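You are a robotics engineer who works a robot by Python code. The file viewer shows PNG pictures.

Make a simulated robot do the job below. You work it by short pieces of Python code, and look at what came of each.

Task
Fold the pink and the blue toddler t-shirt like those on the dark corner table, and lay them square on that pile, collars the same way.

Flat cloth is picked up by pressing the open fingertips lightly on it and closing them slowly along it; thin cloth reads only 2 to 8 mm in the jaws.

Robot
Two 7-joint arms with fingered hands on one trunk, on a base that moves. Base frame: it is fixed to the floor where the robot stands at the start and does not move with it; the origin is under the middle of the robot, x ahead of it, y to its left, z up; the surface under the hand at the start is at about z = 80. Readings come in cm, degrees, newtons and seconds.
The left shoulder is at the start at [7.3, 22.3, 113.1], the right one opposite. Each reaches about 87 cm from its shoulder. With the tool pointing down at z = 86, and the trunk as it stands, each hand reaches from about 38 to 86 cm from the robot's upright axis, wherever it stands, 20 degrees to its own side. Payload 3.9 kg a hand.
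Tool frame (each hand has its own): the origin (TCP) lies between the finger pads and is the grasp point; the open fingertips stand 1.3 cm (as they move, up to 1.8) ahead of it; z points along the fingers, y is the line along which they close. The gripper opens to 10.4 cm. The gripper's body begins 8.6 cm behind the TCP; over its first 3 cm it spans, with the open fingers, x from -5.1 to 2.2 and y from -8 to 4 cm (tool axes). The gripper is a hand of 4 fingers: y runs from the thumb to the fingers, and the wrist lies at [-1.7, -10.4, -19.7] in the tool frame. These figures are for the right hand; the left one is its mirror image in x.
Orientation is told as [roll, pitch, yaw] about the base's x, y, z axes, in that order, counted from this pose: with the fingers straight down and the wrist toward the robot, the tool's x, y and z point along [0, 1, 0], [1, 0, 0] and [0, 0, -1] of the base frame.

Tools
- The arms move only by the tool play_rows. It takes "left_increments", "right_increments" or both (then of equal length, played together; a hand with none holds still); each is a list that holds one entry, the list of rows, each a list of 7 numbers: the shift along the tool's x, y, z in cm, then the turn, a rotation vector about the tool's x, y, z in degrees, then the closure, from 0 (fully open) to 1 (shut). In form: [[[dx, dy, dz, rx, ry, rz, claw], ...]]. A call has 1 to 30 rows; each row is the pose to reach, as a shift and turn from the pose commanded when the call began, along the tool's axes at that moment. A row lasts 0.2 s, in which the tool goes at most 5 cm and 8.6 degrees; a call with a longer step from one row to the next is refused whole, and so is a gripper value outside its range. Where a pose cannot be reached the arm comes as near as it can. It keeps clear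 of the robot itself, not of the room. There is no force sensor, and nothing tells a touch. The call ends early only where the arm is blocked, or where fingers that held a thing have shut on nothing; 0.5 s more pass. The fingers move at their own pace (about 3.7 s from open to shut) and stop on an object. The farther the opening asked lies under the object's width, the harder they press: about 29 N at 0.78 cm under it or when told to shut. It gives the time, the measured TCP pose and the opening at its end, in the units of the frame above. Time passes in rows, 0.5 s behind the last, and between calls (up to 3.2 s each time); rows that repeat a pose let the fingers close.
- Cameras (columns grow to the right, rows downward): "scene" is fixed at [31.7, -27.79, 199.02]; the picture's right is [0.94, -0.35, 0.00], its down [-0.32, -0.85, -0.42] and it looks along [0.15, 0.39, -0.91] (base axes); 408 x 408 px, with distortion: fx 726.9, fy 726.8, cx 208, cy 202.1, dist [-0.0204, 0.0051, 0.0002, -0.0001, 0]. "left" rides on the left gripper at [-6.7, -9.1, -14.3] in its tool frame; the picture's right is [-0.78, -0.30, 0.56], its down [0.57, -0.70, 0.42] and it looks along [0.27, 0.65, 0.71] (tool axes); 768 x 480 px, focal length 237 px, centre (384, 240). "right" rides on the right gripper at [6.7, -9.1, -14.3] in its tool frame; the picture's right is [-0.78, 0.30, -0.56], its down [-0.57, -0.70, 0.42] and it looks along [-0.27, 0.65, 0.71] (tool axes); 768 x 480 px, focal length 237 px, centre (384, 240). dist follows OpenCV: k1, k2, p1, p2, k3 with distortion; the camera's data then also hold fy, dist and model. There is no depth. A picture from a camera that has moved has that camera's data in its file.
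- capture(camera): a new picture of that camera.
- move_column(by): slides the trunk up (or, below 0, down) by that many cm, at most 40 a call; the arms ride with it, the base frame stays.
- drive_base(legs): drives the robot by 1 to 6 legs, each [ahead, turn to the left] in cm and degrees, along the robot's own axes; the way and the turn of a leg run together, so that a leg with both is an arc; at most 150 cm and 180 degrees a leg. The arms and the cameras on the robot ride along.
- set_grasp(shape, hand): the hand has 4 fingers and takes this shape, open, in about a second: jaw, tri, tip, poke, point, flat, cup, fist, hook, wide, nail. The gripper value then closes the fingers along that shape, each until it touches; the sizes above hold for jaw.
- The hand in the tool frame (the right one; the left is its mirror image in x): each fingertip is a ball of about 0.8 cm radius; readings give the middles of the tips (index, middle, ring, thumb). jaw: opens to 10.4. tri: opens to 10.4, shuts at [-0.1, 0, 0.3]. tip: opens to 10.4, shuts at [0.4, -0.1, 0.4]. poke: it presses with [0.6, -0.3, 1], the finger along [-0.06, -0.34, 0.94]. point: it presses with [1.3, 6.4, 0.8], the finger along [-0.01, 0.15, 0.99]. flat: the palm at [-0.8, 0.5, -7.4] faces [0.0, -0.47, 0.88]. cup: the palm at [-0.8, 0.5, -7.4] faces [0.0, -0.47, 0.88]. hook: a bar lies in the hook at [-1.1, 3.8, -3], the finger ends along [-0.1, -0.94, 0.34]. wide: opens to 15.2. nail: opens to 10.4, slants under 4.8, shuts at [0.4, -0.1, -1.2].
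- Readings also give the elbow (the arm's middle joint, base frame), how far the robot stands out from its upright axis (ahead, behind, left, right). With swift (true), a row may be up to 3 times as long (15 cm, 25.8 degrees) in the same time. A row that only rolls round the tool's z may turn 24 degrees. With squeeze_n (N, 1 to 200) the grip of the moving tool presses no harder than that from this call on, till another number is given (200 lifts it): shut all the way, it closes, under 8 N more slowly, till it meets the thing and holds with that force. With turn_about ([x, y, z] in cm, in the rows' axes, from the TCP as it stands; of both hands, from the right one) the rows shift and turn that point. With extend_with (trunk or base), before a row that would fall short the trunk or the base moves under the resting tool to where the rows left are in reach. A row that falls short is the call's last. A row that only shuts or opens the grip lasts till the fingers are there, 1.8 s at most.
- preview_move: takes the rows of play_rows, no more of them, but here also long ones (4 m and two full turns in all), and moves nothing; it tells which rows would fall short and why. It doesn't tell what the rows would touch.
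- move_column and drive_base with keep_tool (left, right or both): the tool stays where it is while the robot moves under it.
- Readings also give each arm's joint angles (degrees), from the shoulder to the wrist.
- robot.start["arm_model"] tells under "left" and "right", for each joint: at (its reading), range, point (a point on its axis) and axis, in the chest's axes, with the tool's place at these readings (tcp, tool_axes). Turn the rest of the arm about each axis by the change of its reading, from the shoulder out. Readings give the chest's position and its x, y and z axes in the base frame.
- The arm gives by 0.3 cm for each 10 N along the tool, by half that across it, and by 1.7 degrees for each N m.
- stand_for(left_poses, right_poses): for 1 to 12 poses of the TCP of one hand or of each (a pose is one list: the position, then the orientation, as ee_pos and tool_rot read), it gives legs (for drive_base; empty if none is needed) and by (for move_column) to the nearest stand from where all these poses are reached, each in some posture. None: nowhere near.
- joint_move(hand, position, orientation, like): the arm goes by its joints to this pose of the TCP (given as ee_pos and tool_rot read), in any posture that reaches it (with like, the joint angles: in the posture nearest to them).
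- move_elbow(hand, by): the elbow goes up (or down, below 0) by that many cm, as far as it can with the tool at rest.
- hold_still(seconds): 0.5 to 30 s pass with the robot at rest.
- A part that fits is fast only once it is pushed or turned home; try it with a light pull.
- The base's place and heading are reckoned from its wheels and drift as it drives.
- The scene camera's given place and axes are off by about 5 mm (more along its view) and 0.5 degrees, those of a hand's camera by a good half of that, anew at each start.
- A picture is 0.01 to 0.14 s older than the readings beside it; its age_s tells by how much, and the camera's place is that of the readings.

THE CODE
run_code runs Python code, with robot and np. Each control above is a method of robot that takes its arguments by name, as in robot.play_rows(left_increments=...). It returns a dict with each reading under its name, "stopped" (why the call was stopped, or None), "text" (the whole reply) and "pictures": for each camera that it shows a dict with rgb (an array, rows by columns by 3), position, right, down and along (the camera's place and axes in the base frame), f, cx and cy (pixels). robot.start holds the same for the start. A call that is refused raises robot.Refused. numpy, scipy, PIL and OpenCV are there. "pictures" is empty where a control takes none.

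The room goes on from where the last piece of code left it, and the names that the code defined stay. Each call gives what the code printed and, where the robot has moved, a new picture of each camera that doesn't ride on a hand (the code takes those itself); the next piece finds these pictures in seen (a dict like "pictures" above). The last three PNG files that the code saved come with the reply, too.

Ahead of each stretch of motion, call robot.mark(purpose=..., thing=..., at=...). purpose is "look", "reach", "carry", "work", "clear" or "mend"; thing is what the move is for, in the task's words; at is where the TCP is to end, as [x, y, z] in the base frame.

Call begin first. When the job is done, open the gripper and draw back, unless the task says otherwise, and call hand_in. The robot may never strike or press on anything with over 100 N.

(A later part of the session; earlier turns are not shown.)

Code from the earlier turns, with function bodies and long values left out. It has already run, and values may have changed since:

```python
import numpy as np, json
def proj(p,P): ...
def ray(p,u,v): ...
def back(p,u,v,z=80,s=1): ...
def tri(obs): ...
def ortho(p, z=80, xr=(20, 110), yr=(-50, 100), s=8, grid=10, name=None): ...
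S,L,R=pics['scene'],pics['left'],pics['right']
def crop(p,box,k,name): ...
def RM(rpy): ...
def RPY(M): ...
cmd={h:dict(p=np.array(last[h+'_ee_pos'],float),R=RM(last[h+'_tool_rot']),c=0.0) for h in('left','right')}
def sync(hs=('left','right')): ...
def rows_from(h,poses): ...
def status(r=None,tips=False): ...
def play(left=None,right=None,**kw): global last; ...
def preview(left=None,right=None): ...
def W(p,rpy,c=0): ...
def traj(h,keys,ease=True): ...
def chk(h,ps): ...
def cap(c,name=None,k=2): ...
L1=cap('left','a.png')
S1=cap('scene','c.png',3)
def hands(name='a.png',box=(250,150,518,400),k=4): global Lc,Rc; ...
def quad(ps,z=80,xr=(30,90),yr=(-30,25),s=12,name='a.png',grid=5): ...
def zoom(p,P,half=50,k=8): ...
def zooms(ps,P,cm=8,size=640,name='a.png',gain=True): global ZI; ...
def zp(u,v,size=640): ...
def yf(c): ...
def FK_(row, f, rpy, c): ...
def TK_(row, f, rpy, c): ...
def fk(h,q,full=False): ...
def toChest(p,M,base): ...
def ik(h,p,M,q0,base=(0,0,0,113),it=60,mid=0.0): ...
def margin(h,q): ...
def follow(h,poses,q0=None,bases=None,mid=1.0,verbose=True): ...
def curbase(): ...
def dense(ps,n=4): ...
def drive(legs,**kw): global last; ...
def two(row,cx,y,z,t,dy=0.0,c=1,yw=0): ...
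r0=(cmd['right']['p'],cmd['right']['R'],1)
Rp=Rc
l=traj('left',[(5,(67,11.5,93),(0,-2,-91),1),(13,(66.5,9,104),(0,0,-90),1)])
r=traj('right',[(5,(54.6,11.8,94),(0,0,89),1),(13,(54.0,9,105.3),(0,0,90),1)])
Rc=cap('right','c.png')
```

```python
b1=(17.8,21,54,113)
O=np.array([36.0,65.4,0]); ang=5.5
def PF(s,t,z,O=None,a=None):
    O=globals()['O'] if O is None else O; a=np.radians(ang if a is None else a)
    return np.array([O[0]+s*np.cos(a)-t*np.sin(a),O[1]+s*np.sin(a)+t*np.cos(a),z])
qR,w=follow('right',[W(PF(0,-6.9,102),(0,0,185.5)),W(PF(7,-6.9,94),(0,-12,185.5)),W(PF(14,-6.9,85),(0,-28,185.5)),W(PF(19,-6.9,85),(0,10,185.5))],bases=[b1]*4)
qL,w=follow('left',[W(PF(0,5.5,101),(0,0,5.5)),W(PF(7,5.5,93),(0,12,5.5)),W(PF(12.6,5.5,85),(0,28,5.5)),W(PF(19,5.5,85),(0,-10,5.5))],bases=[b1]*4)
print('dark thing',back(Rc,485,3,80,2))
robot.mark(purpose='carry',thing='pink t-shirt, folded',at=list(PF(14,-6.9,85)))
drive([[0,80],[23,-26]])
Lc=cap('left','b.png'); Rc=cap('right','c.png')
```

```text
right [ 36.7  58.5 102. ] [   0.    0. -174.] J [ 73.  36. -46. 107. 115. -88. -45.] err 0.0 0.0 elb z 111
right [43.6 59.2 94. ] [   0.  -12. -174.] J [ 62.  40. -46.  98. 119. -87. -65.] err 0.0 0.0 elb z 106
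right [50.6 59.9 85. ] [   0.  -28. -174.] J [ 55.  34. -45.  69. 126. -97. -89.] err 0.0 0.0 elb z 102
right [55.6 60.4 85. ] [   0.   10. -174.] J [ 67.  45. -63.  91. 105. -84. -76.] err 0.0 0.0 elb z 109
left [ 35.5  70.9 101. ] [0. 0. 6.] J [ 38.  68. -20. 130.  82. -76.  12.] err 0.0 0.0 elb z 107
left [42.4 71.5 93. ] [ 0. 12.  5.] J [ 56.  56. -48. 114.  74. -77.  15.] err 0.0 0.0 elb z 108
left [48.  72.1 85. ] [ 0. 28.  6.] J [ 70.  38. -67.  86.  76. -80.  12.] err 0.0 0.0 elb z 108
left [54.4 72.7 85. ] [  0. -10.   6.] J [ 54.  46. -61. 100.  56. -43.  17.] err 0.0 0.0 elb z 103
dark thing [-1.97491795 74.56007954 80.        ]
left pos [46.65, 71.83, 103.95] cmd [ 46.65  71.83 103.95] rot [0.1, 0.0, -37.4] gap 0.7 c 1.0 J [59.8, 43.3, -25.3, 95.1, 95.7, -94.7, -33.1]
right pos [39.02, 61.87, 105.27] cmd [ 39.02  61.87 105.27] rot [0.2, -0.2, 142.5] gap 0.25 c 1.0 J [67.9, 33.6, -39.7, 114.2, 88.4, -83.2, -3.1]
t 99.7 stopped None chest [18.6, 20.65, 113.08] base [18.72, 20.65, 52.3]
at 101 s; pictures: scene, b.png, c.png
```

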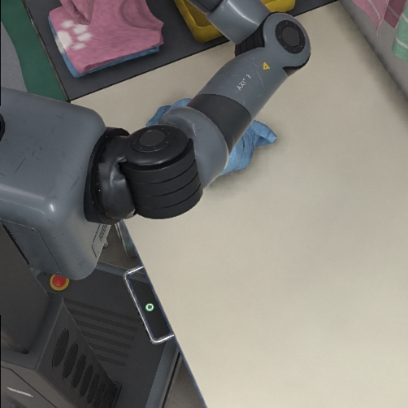

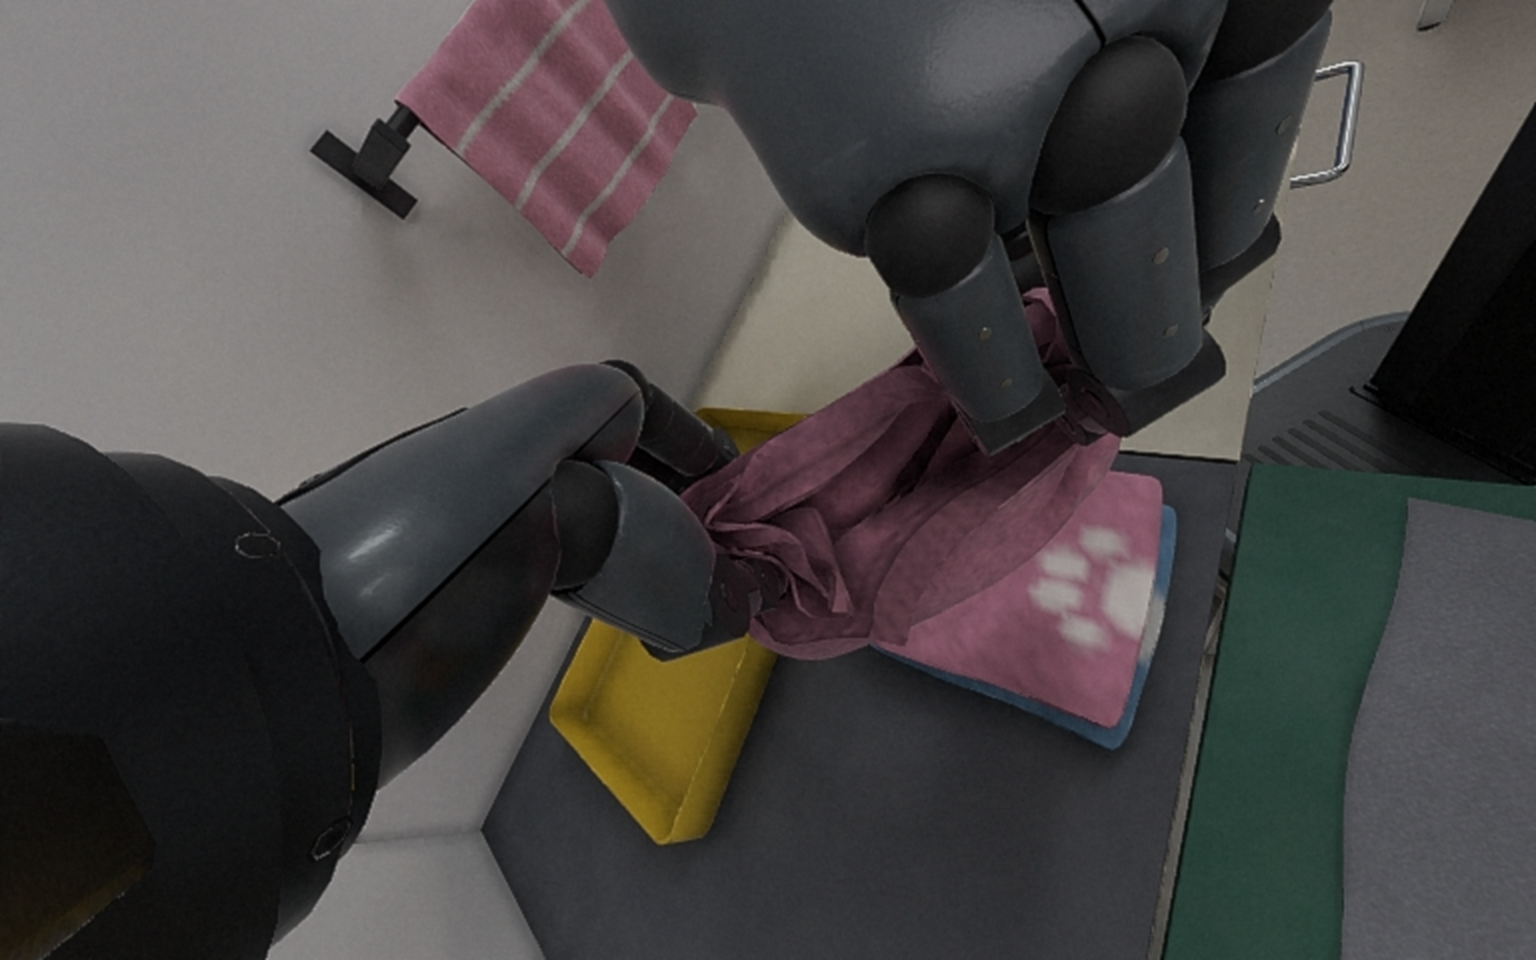

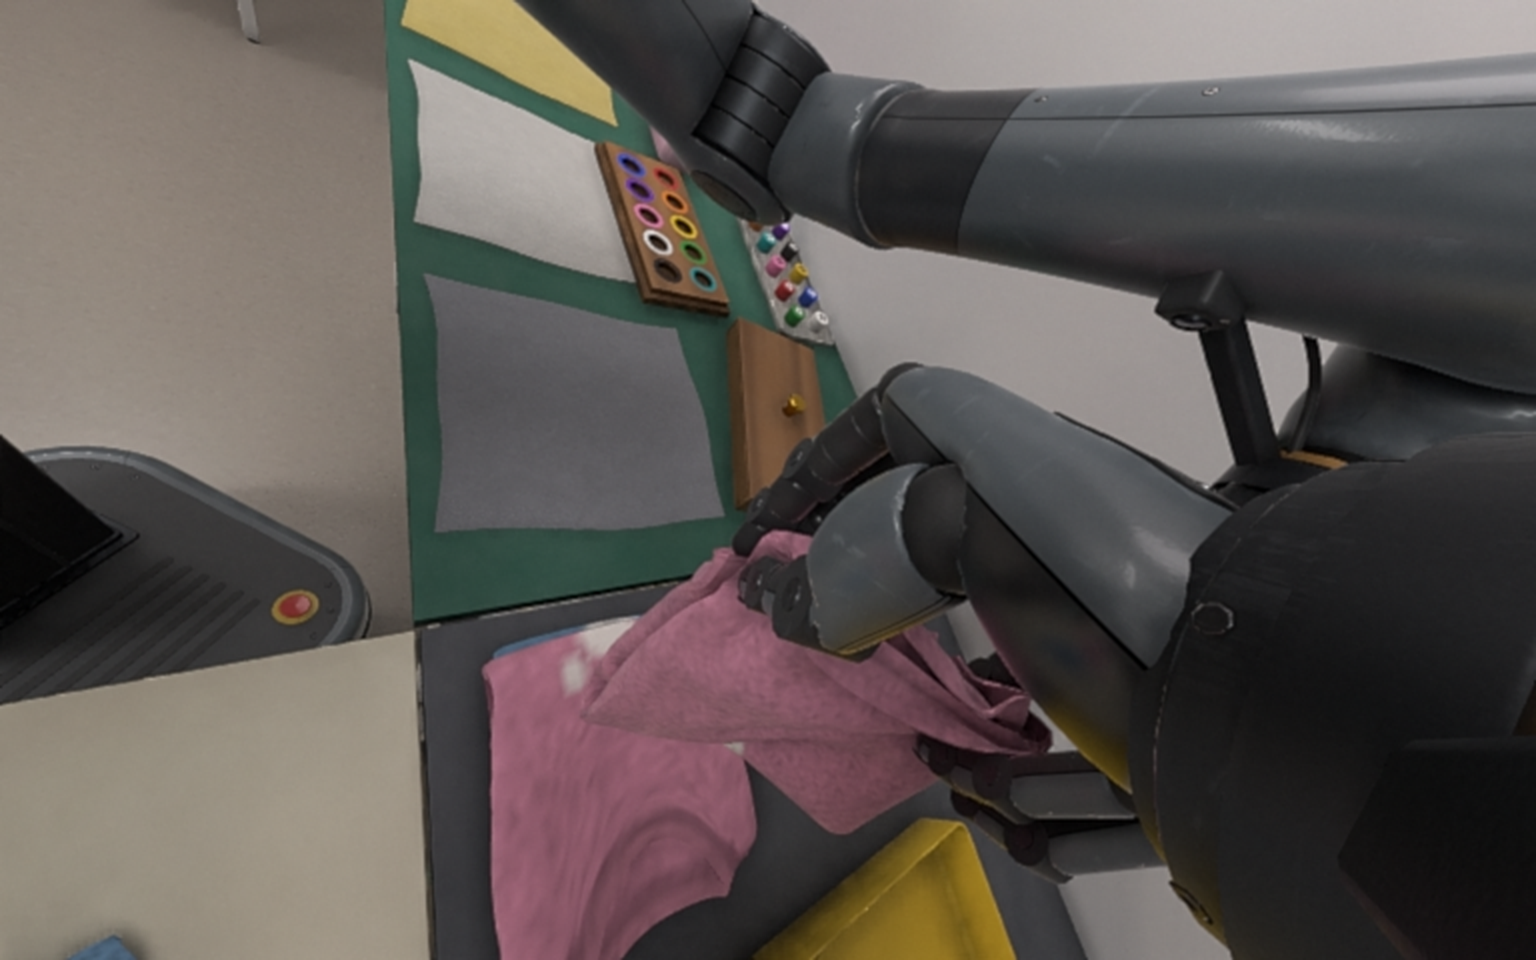

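```python
quad([Lc,Rc,S1,L],z=82.5,xr=(28,63),yr=(48,83),s=20,name='a.png')
print(tri([(Lc,1160/2,480/2),(Rc,486/2,668/2)]))
print('desk corner',back(Lc,1240,460,79.7,2),back(Rc,415,632,79.7,2),back(S1,212,303,79.7,3), back(Rp,632,106,79.7,2))
Lp,Rp2=Lc,Rc
```

```text
(array([38.05301128, 55.39060718, 82.26125285]), [np.float64(0.12), np.float64(0.12)])
desk corner [34.78214956 51.93178534 79.7       ] [34.52545829 51.65129295 79.7       ] [33.82139708 53.13012413 79.7       ] [33.63085197 51.9958392  79.7       ]
at 101 s; pictures: a.png
```

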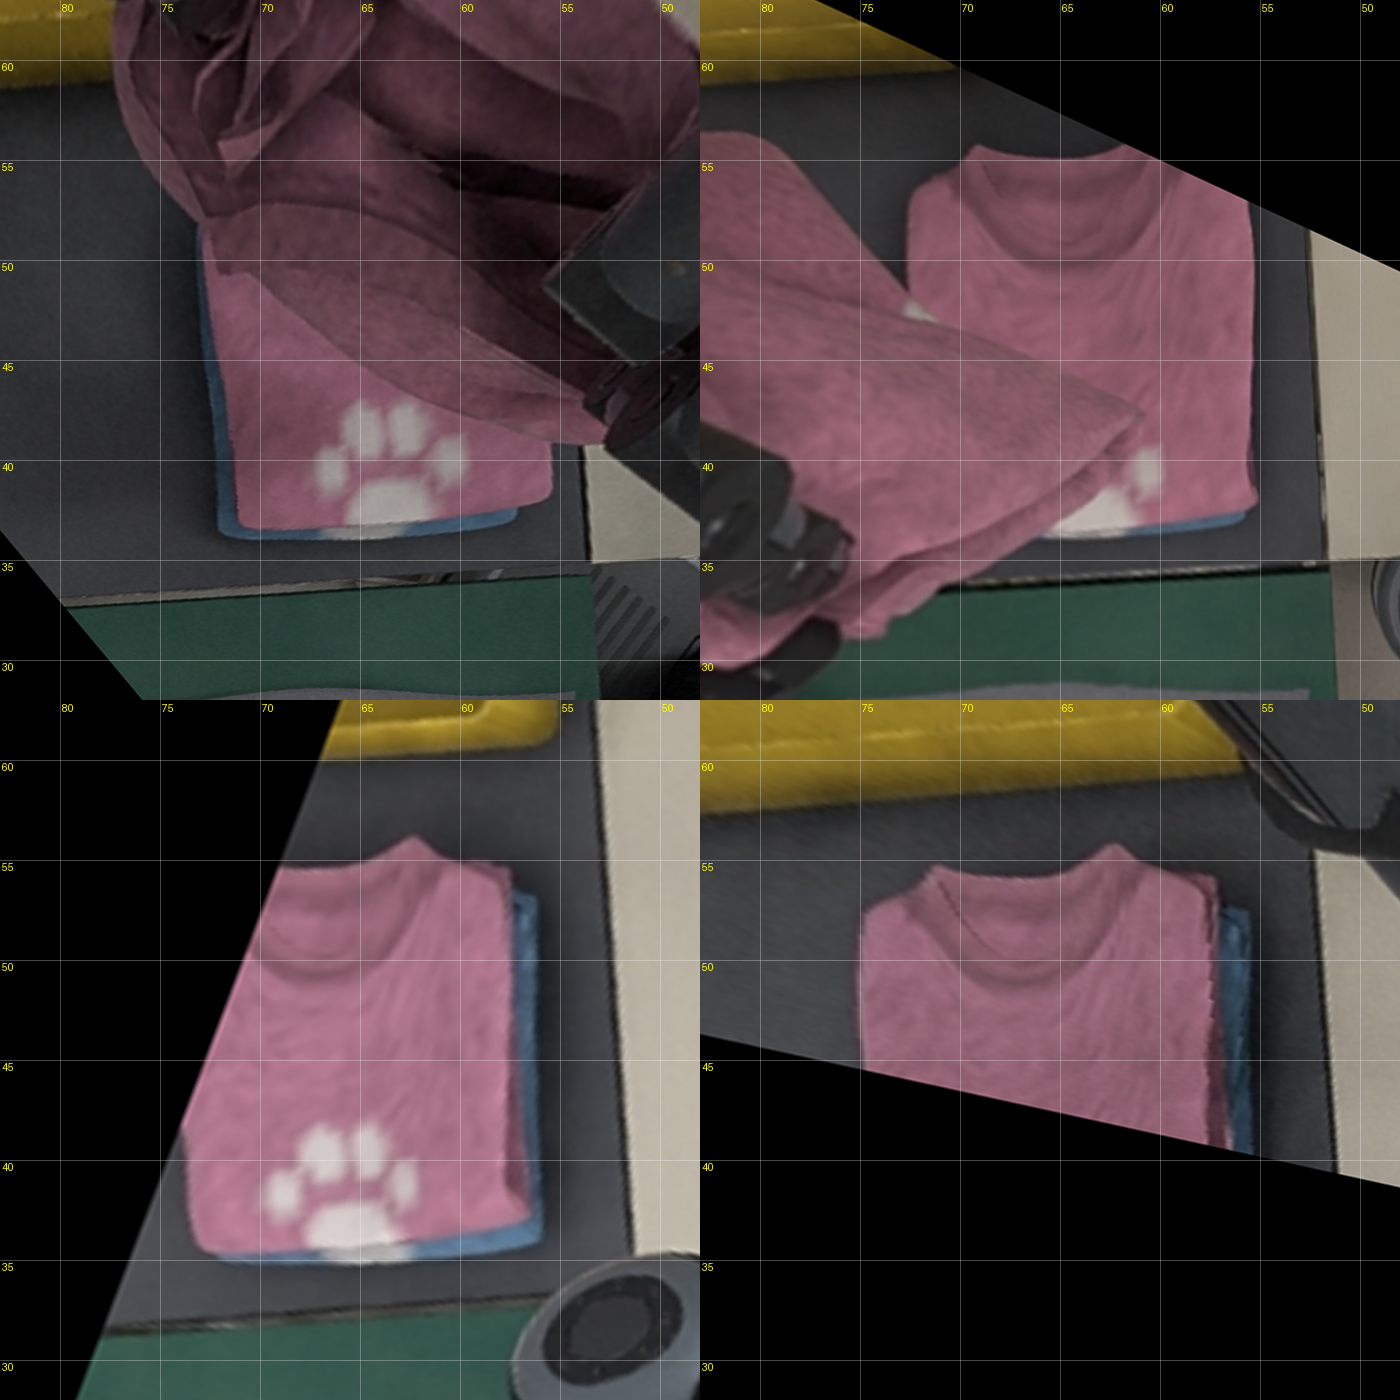

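```python
O=np.array([36.9,63.4,0]); ang=4.5
def pair(c,a,hw=6.25,dz=1.3,t=0,tl=None):
    ar=np.radians(a); v=np.array([-np.sin(ar),np.cos(ar),0]); c=np.array(c,float)
    return (c+hw*v-[0,0,dz/2],(0,t,a)),(c-hw*v+[0,0,dz/2],(0,-t,a+180))
c0=(cmd['left']['p']+cmd['right']['p'])/2; c1=PF(0.5,-0.7,101)
kl=[];kr=[]
for row,f in ((3,0.15),(6,0.5),(9,0.85),(12,1)):
    a,b=pair(c0+(c1-c0)*f,-37.5+(ang+37.5)*f); kl.append((row,*a,1)); kr.append((row,*b,1))
l=traj('left',kl); r=traj('right',kr)
print(chk('left',l),chk('right',r)); tx=preview(l,r); print(tx)
if 'every row' in tx:
    play(l,r); status()
    Lc=cap('left','b.png'); Rc=cap('right','c.png'); Sc=cap('scene'); zooms([Sc],(38,64,92),cm=16,size=900)
```

```text
(np.float64(1.41), np.float64(5.34)) (np.float64(0.91), np.float64(5.34))
every row is in reach
left fingertips at the last pose, as now bent (base frame): [[38.4, 68.3, 99.9], [38.5, 70.2, 99.8], [37.4, 72.0, 100.3], [36.6, 69.1, 100.3]]
right fingertips at the last pose, as now bent (base frame): [[37.1, 55.6, 101.1], [36.8, 57.5, 101.2], [37.4, 59.5, 101.6], [38.5, 56.7, 101.5]]
left pos [37.03, 69.05, 100.29] cmd [ 36.96  68.97 100.35] rot [0.0, -0.1, 4.5] gap 0.68 c 1.0 J [31.6, 61.8, -14.5, 132.8, 76.7, -81.5, 12.4]
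right pos [37.99, 56.56, 101.63] cmd [ 37.94  56.51 101.65] rot [0.1, -0.2, -175.8] gap 0.25 c 1.0 J [64.7, 29.4, -38.0, 110.1, 106.9, -96.0, -40.6]
t 103.5 stopped None chest [18.67, 20.66, 113.09] base [18.72, 20.65, 52.3]
at 104 s; pictures: scene, b.png, c.png, a.png
```

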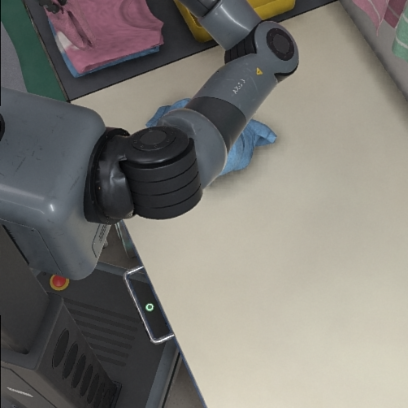

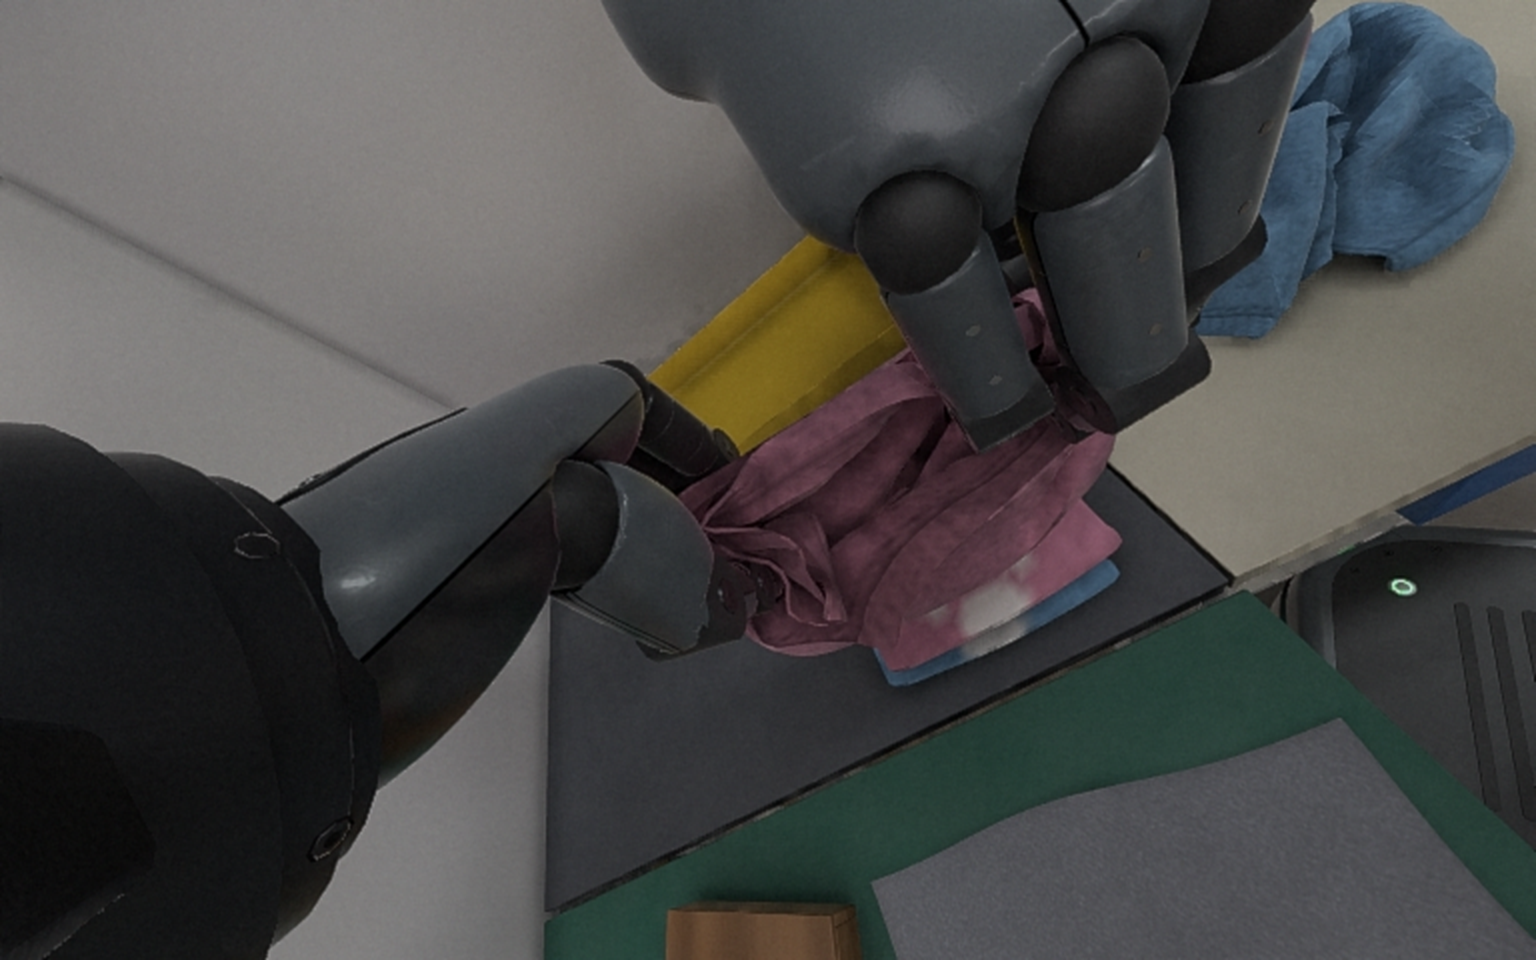

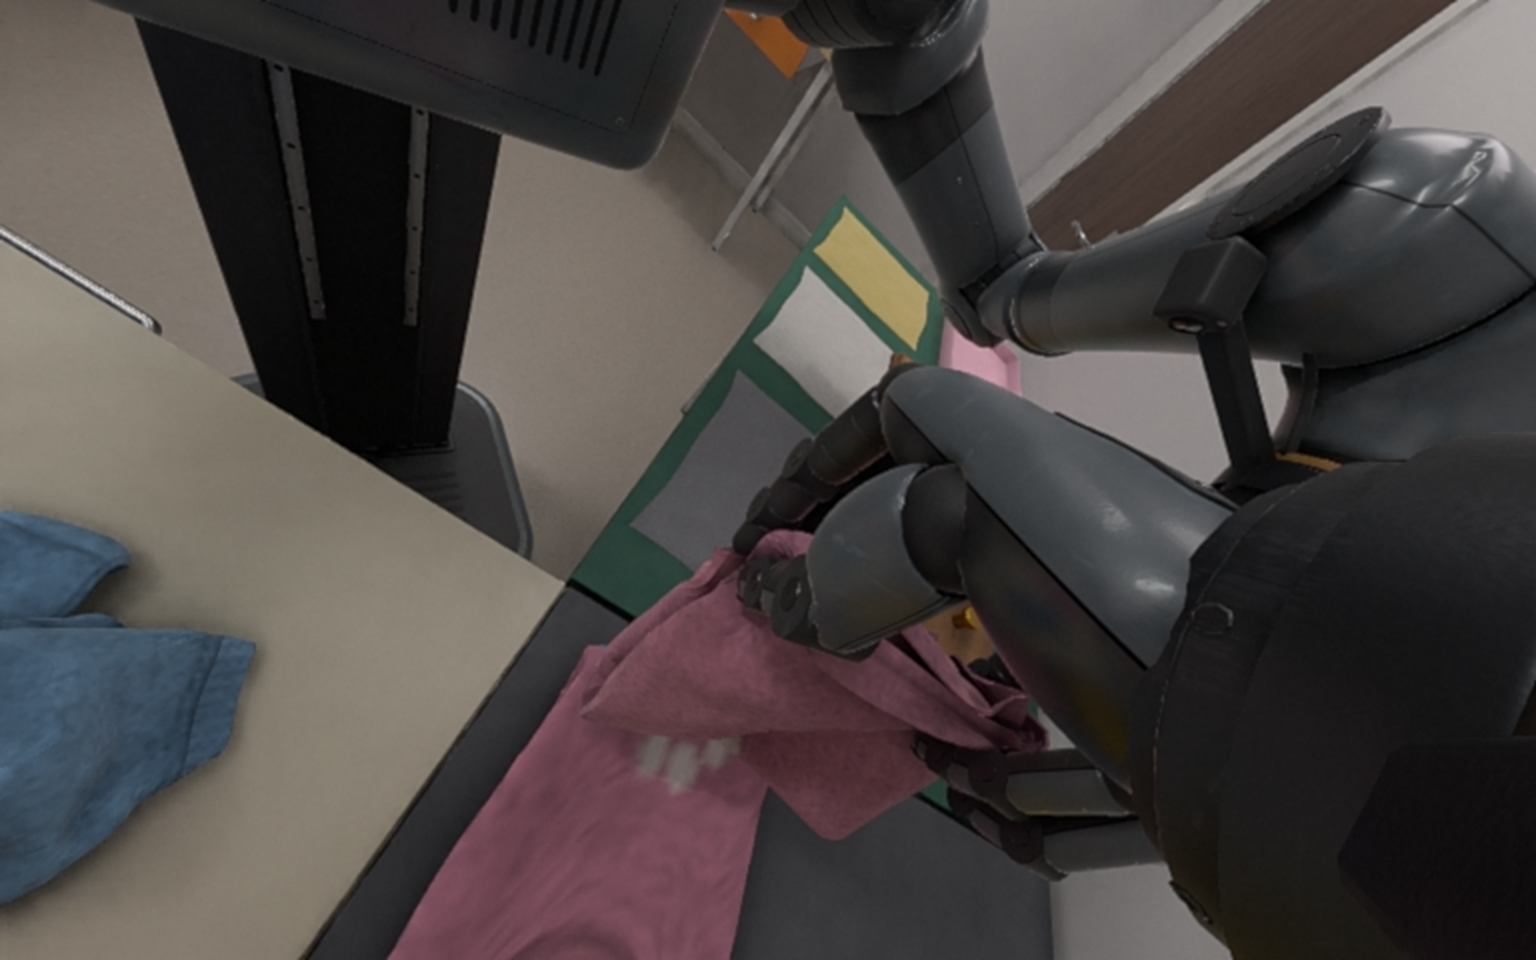

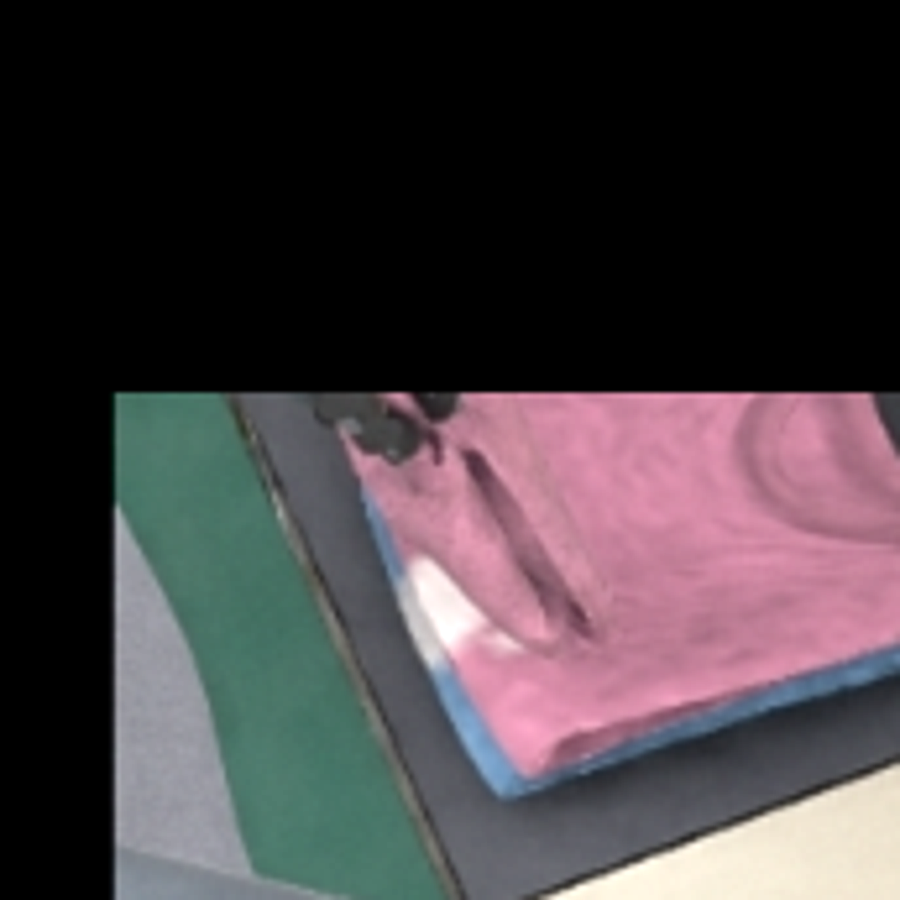

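```python
def toPF(P):
    a=np.radians(ang); d=np.array(P[:2])-O[:2]; return np.round([d[0]*np.cos(a)+d[1]*np.sin(a),-d[0]*np.sin(a)+d[1]*np.cos(a),P[2]],1)
Ss=dict(Sc); Ss['position']=Sc['position']+np.array([1.1,-1.9,0])
o=zp(598,642,900)
X,e=tri([(Rc,582/2,716/2),(Ss,o[1],o[2])]); print(X,e,toPF(X))
for z in (85,86,87,88,89): print(z,toPF(back(Rc,582,716,z,2)),toPF(back(Rc,835,840,z,2)),toPF(back(Rc,735,748,z,2)))
print('pile corners',toPF(back(Lc,1120,543,82.3,2)),toPF(back(Lc,893,670,82.6,2)),toPF(back(Rc,586,648,82.3,2)))
```

```text
[42.18497246 56.37655883 86.65802212] [np.float64(0.1), np.float64(0.1)] [ 4.7 -7.4 86.7]
85 [ 4.5 -7.1 85. ] [ 4.4 12.4 85. ] [ 2.3  2.9 85. ]
86 [ 4.7 -7.3 86. ] [ 4.5 11.5 86. ] [ 2.5  2.4 86. ]
87 [ 4.9 -7.5 87. ] [ 4.7 10.7 87. ] [ 2.7  1.8 87. ]
88 [ 5.  -7.8 88. ] [ 4.9  9.8 88. ] [ 3.   1.3 88. ]
89 [ 5.2 -8.  89. ] [ 5.  9. 89.] [ 3.2  0.7 89. ]
pile corners [ 0.6 -7.5 82.3] [ 0.5  7.9 82.6] [ 0.5 -8.5 82.3]
at 104 s; pictures: none, as the robot has not moved
```

```python
def lay(row,s,t,z,tilt,ds,dz):
    return (row,PF(s-ds/2,t+6.25,z-dz/2),(0,tilt,ang),1),(row,PF(s+ds/2,t-6.25,z+dz/2),(0,-tilt,ang+180),1)
ks=[lay(6,-3.2,-1.9,98.6,0,0,1.3),lay(9,-2.6,-1.9,96.9,0,0,1.3),lay(14,3.5,-1.7,96.3,9,0.3,1.2),lay(19,10,-1.3,92.6,19,0.9,0.9),lay(23,13.4,-1.1,88,26,1.3,0.4),lay(27,14.2,-1.0,85.3,28,1.4,0)]
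l=traj('left',[k[0] for k in ks]); r=traj('right',[k[1] for k in ks])
print(chk('left',l),chk('right',r)); tx=preview(l,r); print(tx)
if 'every row' in tx:
    play(l,r); status()
    Lc=cap('left','b.png'); Rc=cap('right','c.png'); Sc=cap('scene'); zooms([Sc],(44,62,83),cm=16,size=900)
```

```text
(np.float64(1.54), np.float64(2.38)) (np.float64(1.7), np.float64(2.38))
every row is in reach
left fingertips at the last pose, as now bent (base frame): [[51.1, 69.0, 84.3], [51.0, 70.9, 84.1], [50.3, 72.7, 84.9], [49.6, 70.0, 85.5]]
right fingertips at the last pose, as now bent (base frame): [[51.2, 56.4, 85.4], [51.1, 58.3, 85.5], [51.8, 60.3, 85.5], [52.8, 57.4, 85.0]]
left pos [50.0, 69.64, 85.42] cmd [49.95 69.69 85.3 ] rot [0.1, 27.7, 4.4] gap 0.67 c 1.0 J [59.2, 32.2, -52.5, 88.8, 64.2, -90.3, 11.1]
right pos [52.36, 57.29, 85.47] cmd [52.32 57.34 85.3 ] rot [-0.2, -27.9, -175.4] gap 0.23 c 1.0 J [47.7, 29.6, -32.3, 74.4, 115.7, -103.4, -83.3]
t 110.2 stopped None chest [18.59, 20.56, 113.0] base [18.71, 20.63, 52.3]
at 112 s; pictures: scene, b.png, c.png, a.png
```

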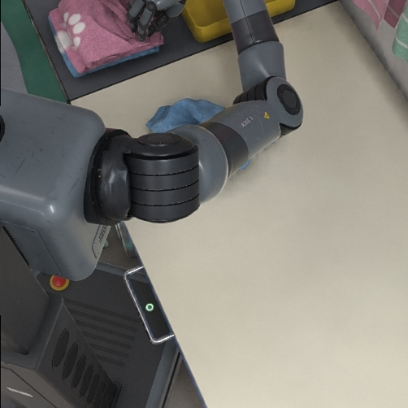

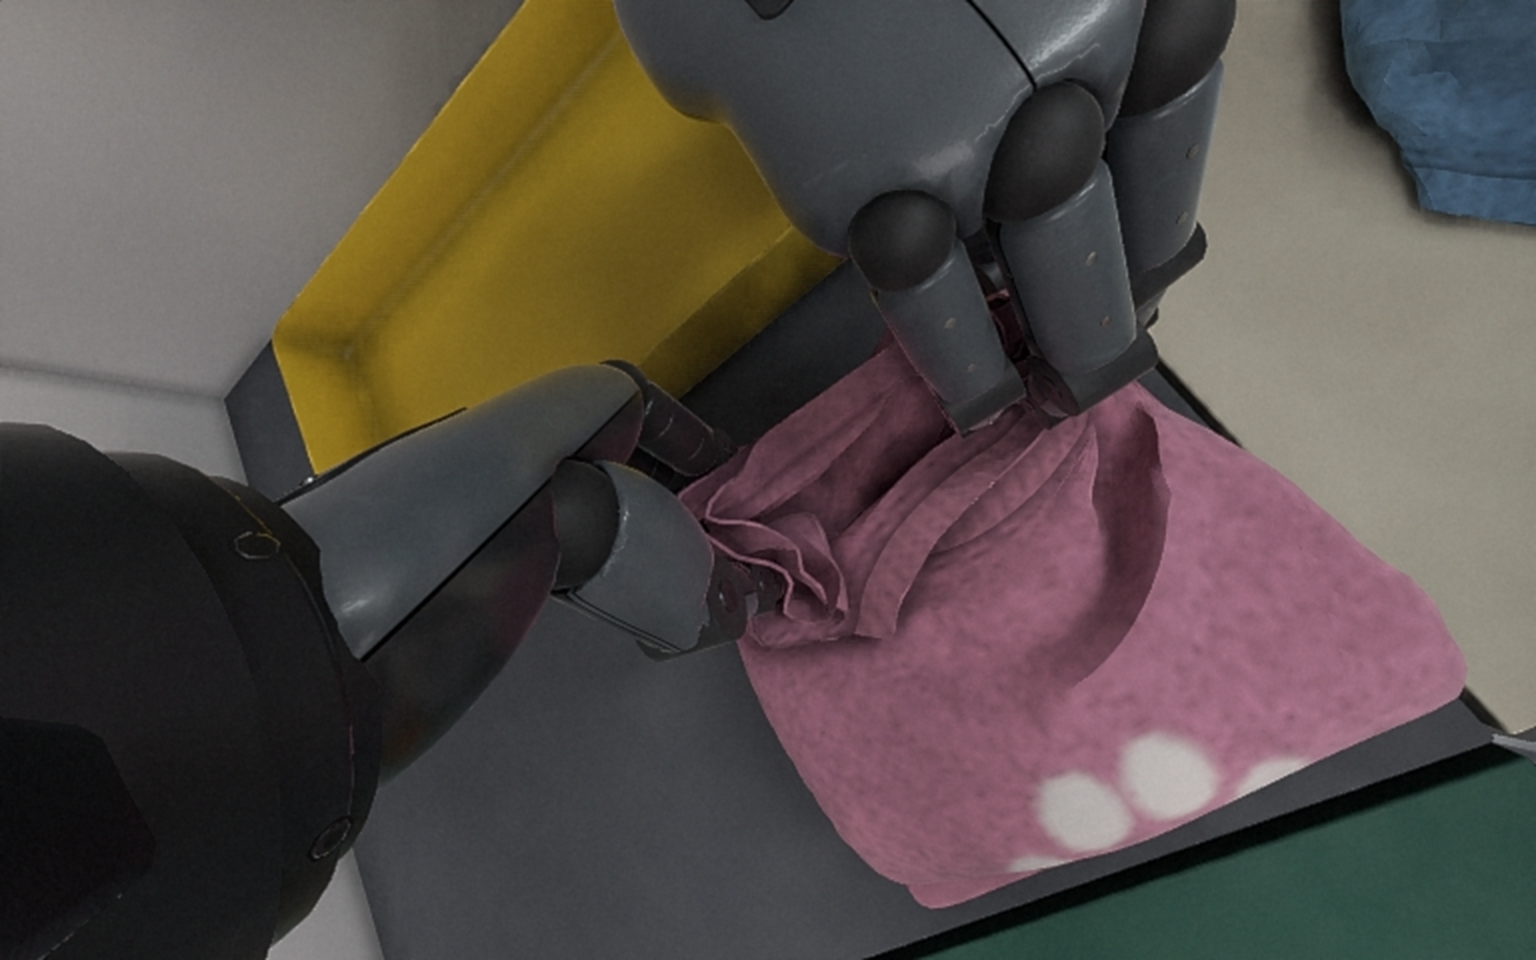

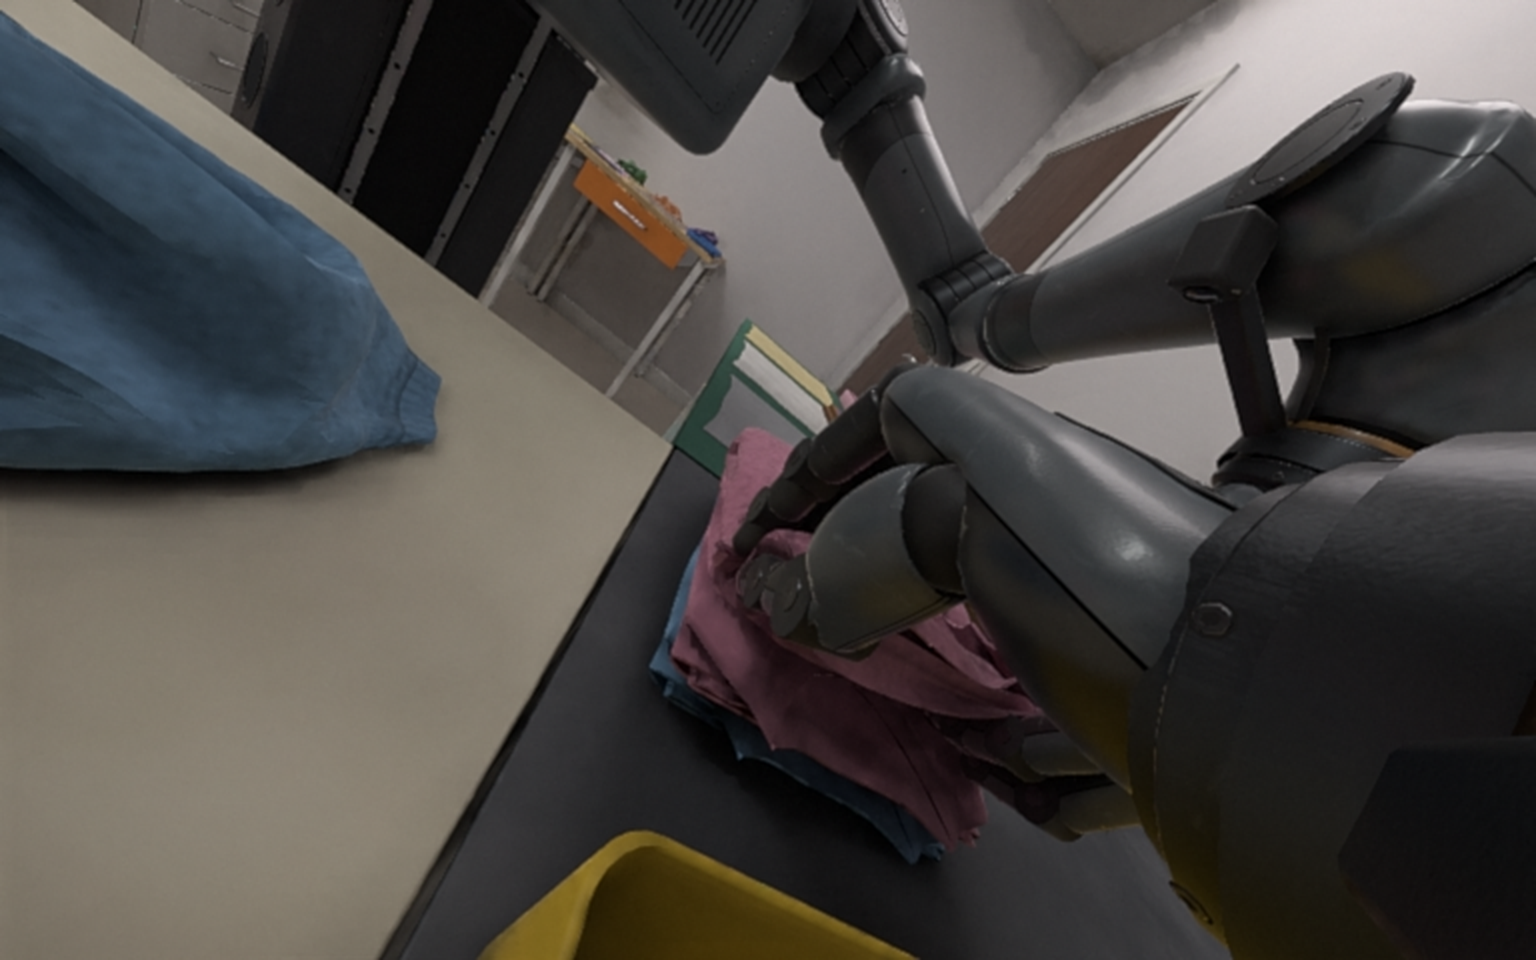

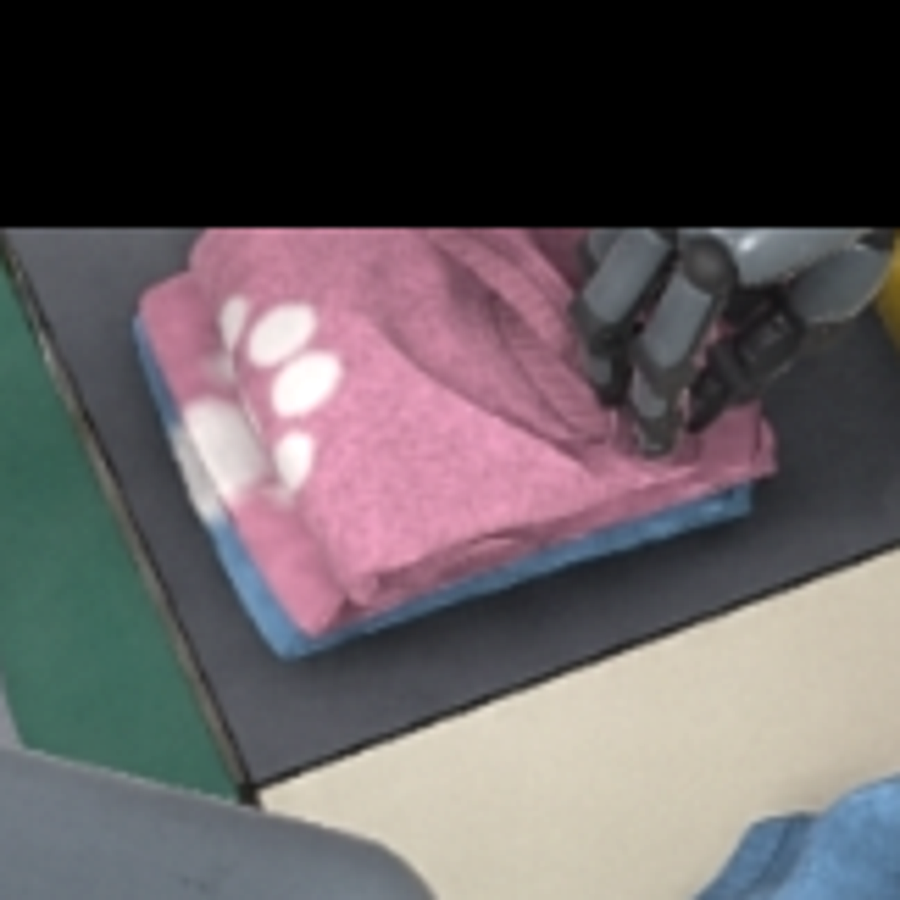

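```python
Ss=dict(Sc); Ss['position']=Sc['position']+np.array([1.1,-1.9,0])
def sz(u,v): o=zp(u,v,900); return (Ss,o[1],o[2])
for nm,o in {'toe2':[(Lc,1083/2,810/2),sz(282,335)],'toe3':[(Lc,1168/2,776/2),sz(306,385)],'corner R':[(Lc,1464/2,680/2),sz(362,598)],'corner L':[(Lc,885/2,880/2),sz(192,268)],'pile L':[(Lc,930/2,907/2),sz(140,305)],'ridge':[(Lc,1165/2,500/2),sz(480,405)]}.items():
    X,e=tri(o); print(nm,toPF(X),e)
print('pile collar',toPF(back(Rc,773,748,82.2,2)),toPF(back(Rc,945,848,82.2,2)))
ortho(Lc,z=85,xr=(30,60),yr=(50,80),s=25,grid=5,name='a.png')
```

```text
toe2 [ 3.7  0.3 87. ] [np.float64(0.14), np.float64(0.14)]
toe3 [ 3.7 -2.  86.9] [np.float64(0.17), np.float64(0.17)]
corner R [ 2.2 -9.2 84.6] [np.float64(0.5), np.float64(0.5)]
corner L [ 2.3  7.9 83.5] [np.float64(0.48), np.float64(0.48)]
pile L [ 0.2  7.6 82.5] [np.float64(0.2), np.float64(0.2)]
ridge [ 9.1 -5.8 87.2] [np.float64(0.26), np.float64(0.26)]
pile collar [18.7 -4.4 82.2] [18.9  4.3 82.2]
at 112 s; pictures: a.png
```

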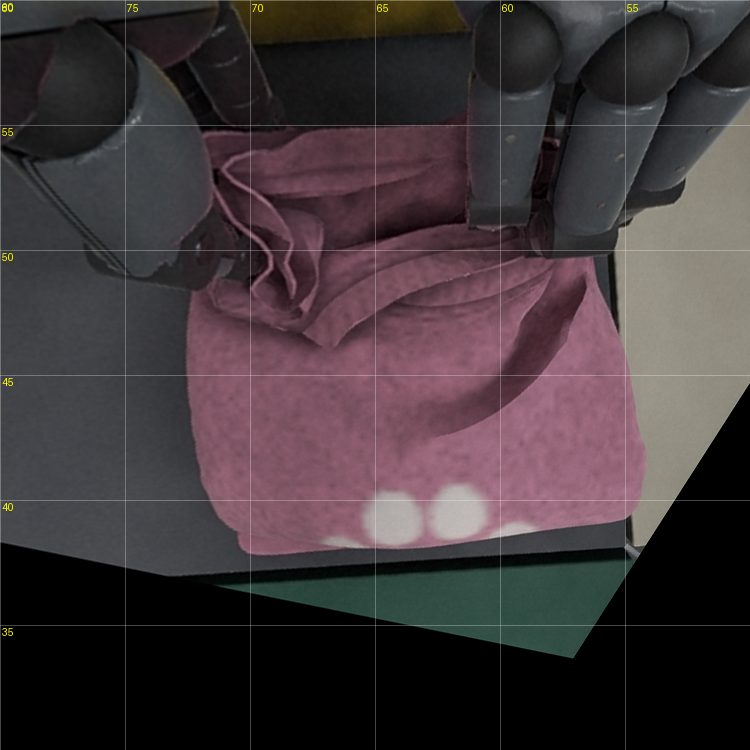

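```python
robot.mark(purpose='mend',thing='pink t-shirt, lay it 2 cm nearer',at=list(PF(13.2,-6.6,85.3)))
ks=[lay(4,12.5,-0.9,90,28,1.2,0.5),lay(8,7.5,-0.6,96,28,0.9,0.9),lay(13,2.5,-0.4,99.8,28,0.6,1.2)]
l=traj('left',[k[0] for k in ks]); r=traj('right',[k[1] for k in ks])
tx=preview(l,r); print(tx)
if 'every row' in tx:
    play(l,r); status()
    Lc=cap('left','b.png'); Rc=cap('right','c.png'); Sc=cap('scene'); zooms([Sc],(44,62,83),cm=16,size=900)
```

```text
every row is in reach
left fingertips at the last pose, as now bent (base frame): [[39.7, 68.7, 98.2], [39.7, 70.6, 98.0], [39.0, 72.5, 98.9], [38.2, 69.7, 99.4]]
right fingertips at the last pose, as now bent (base frame): [[39.1, 56.1, 100.5], [39.0, 58.0, 100.5], [39.7, 60.0, 100.6], [40.6, 57.0, 100.1]]
left pos [38.72, 69.41, 99.18] cmd [38.63 69.4  99.2 ] rot [0.1, 27.9, 4.4] gap 0.65 c 1.0 J [61.7, 56.6, -41.9, 114.2, 85.0, -100.2, 17.4]
right pos [40.24, 57.0, 100.35] cmd [ 40.21  56.99 100.4 ] rot [-0.2, -28.0, -175.5] gap 0.23 c 1.0 J [52.2, 29.7, -29.5, 99.9, 121.9, -92.5, -55.5]
t 115.2 stopped None chest [18.65, 20.63, 113.06] base [18.71, 20.63, 52.3]
at 116 s; pictures: scene, b.png, c.png, a.png
```

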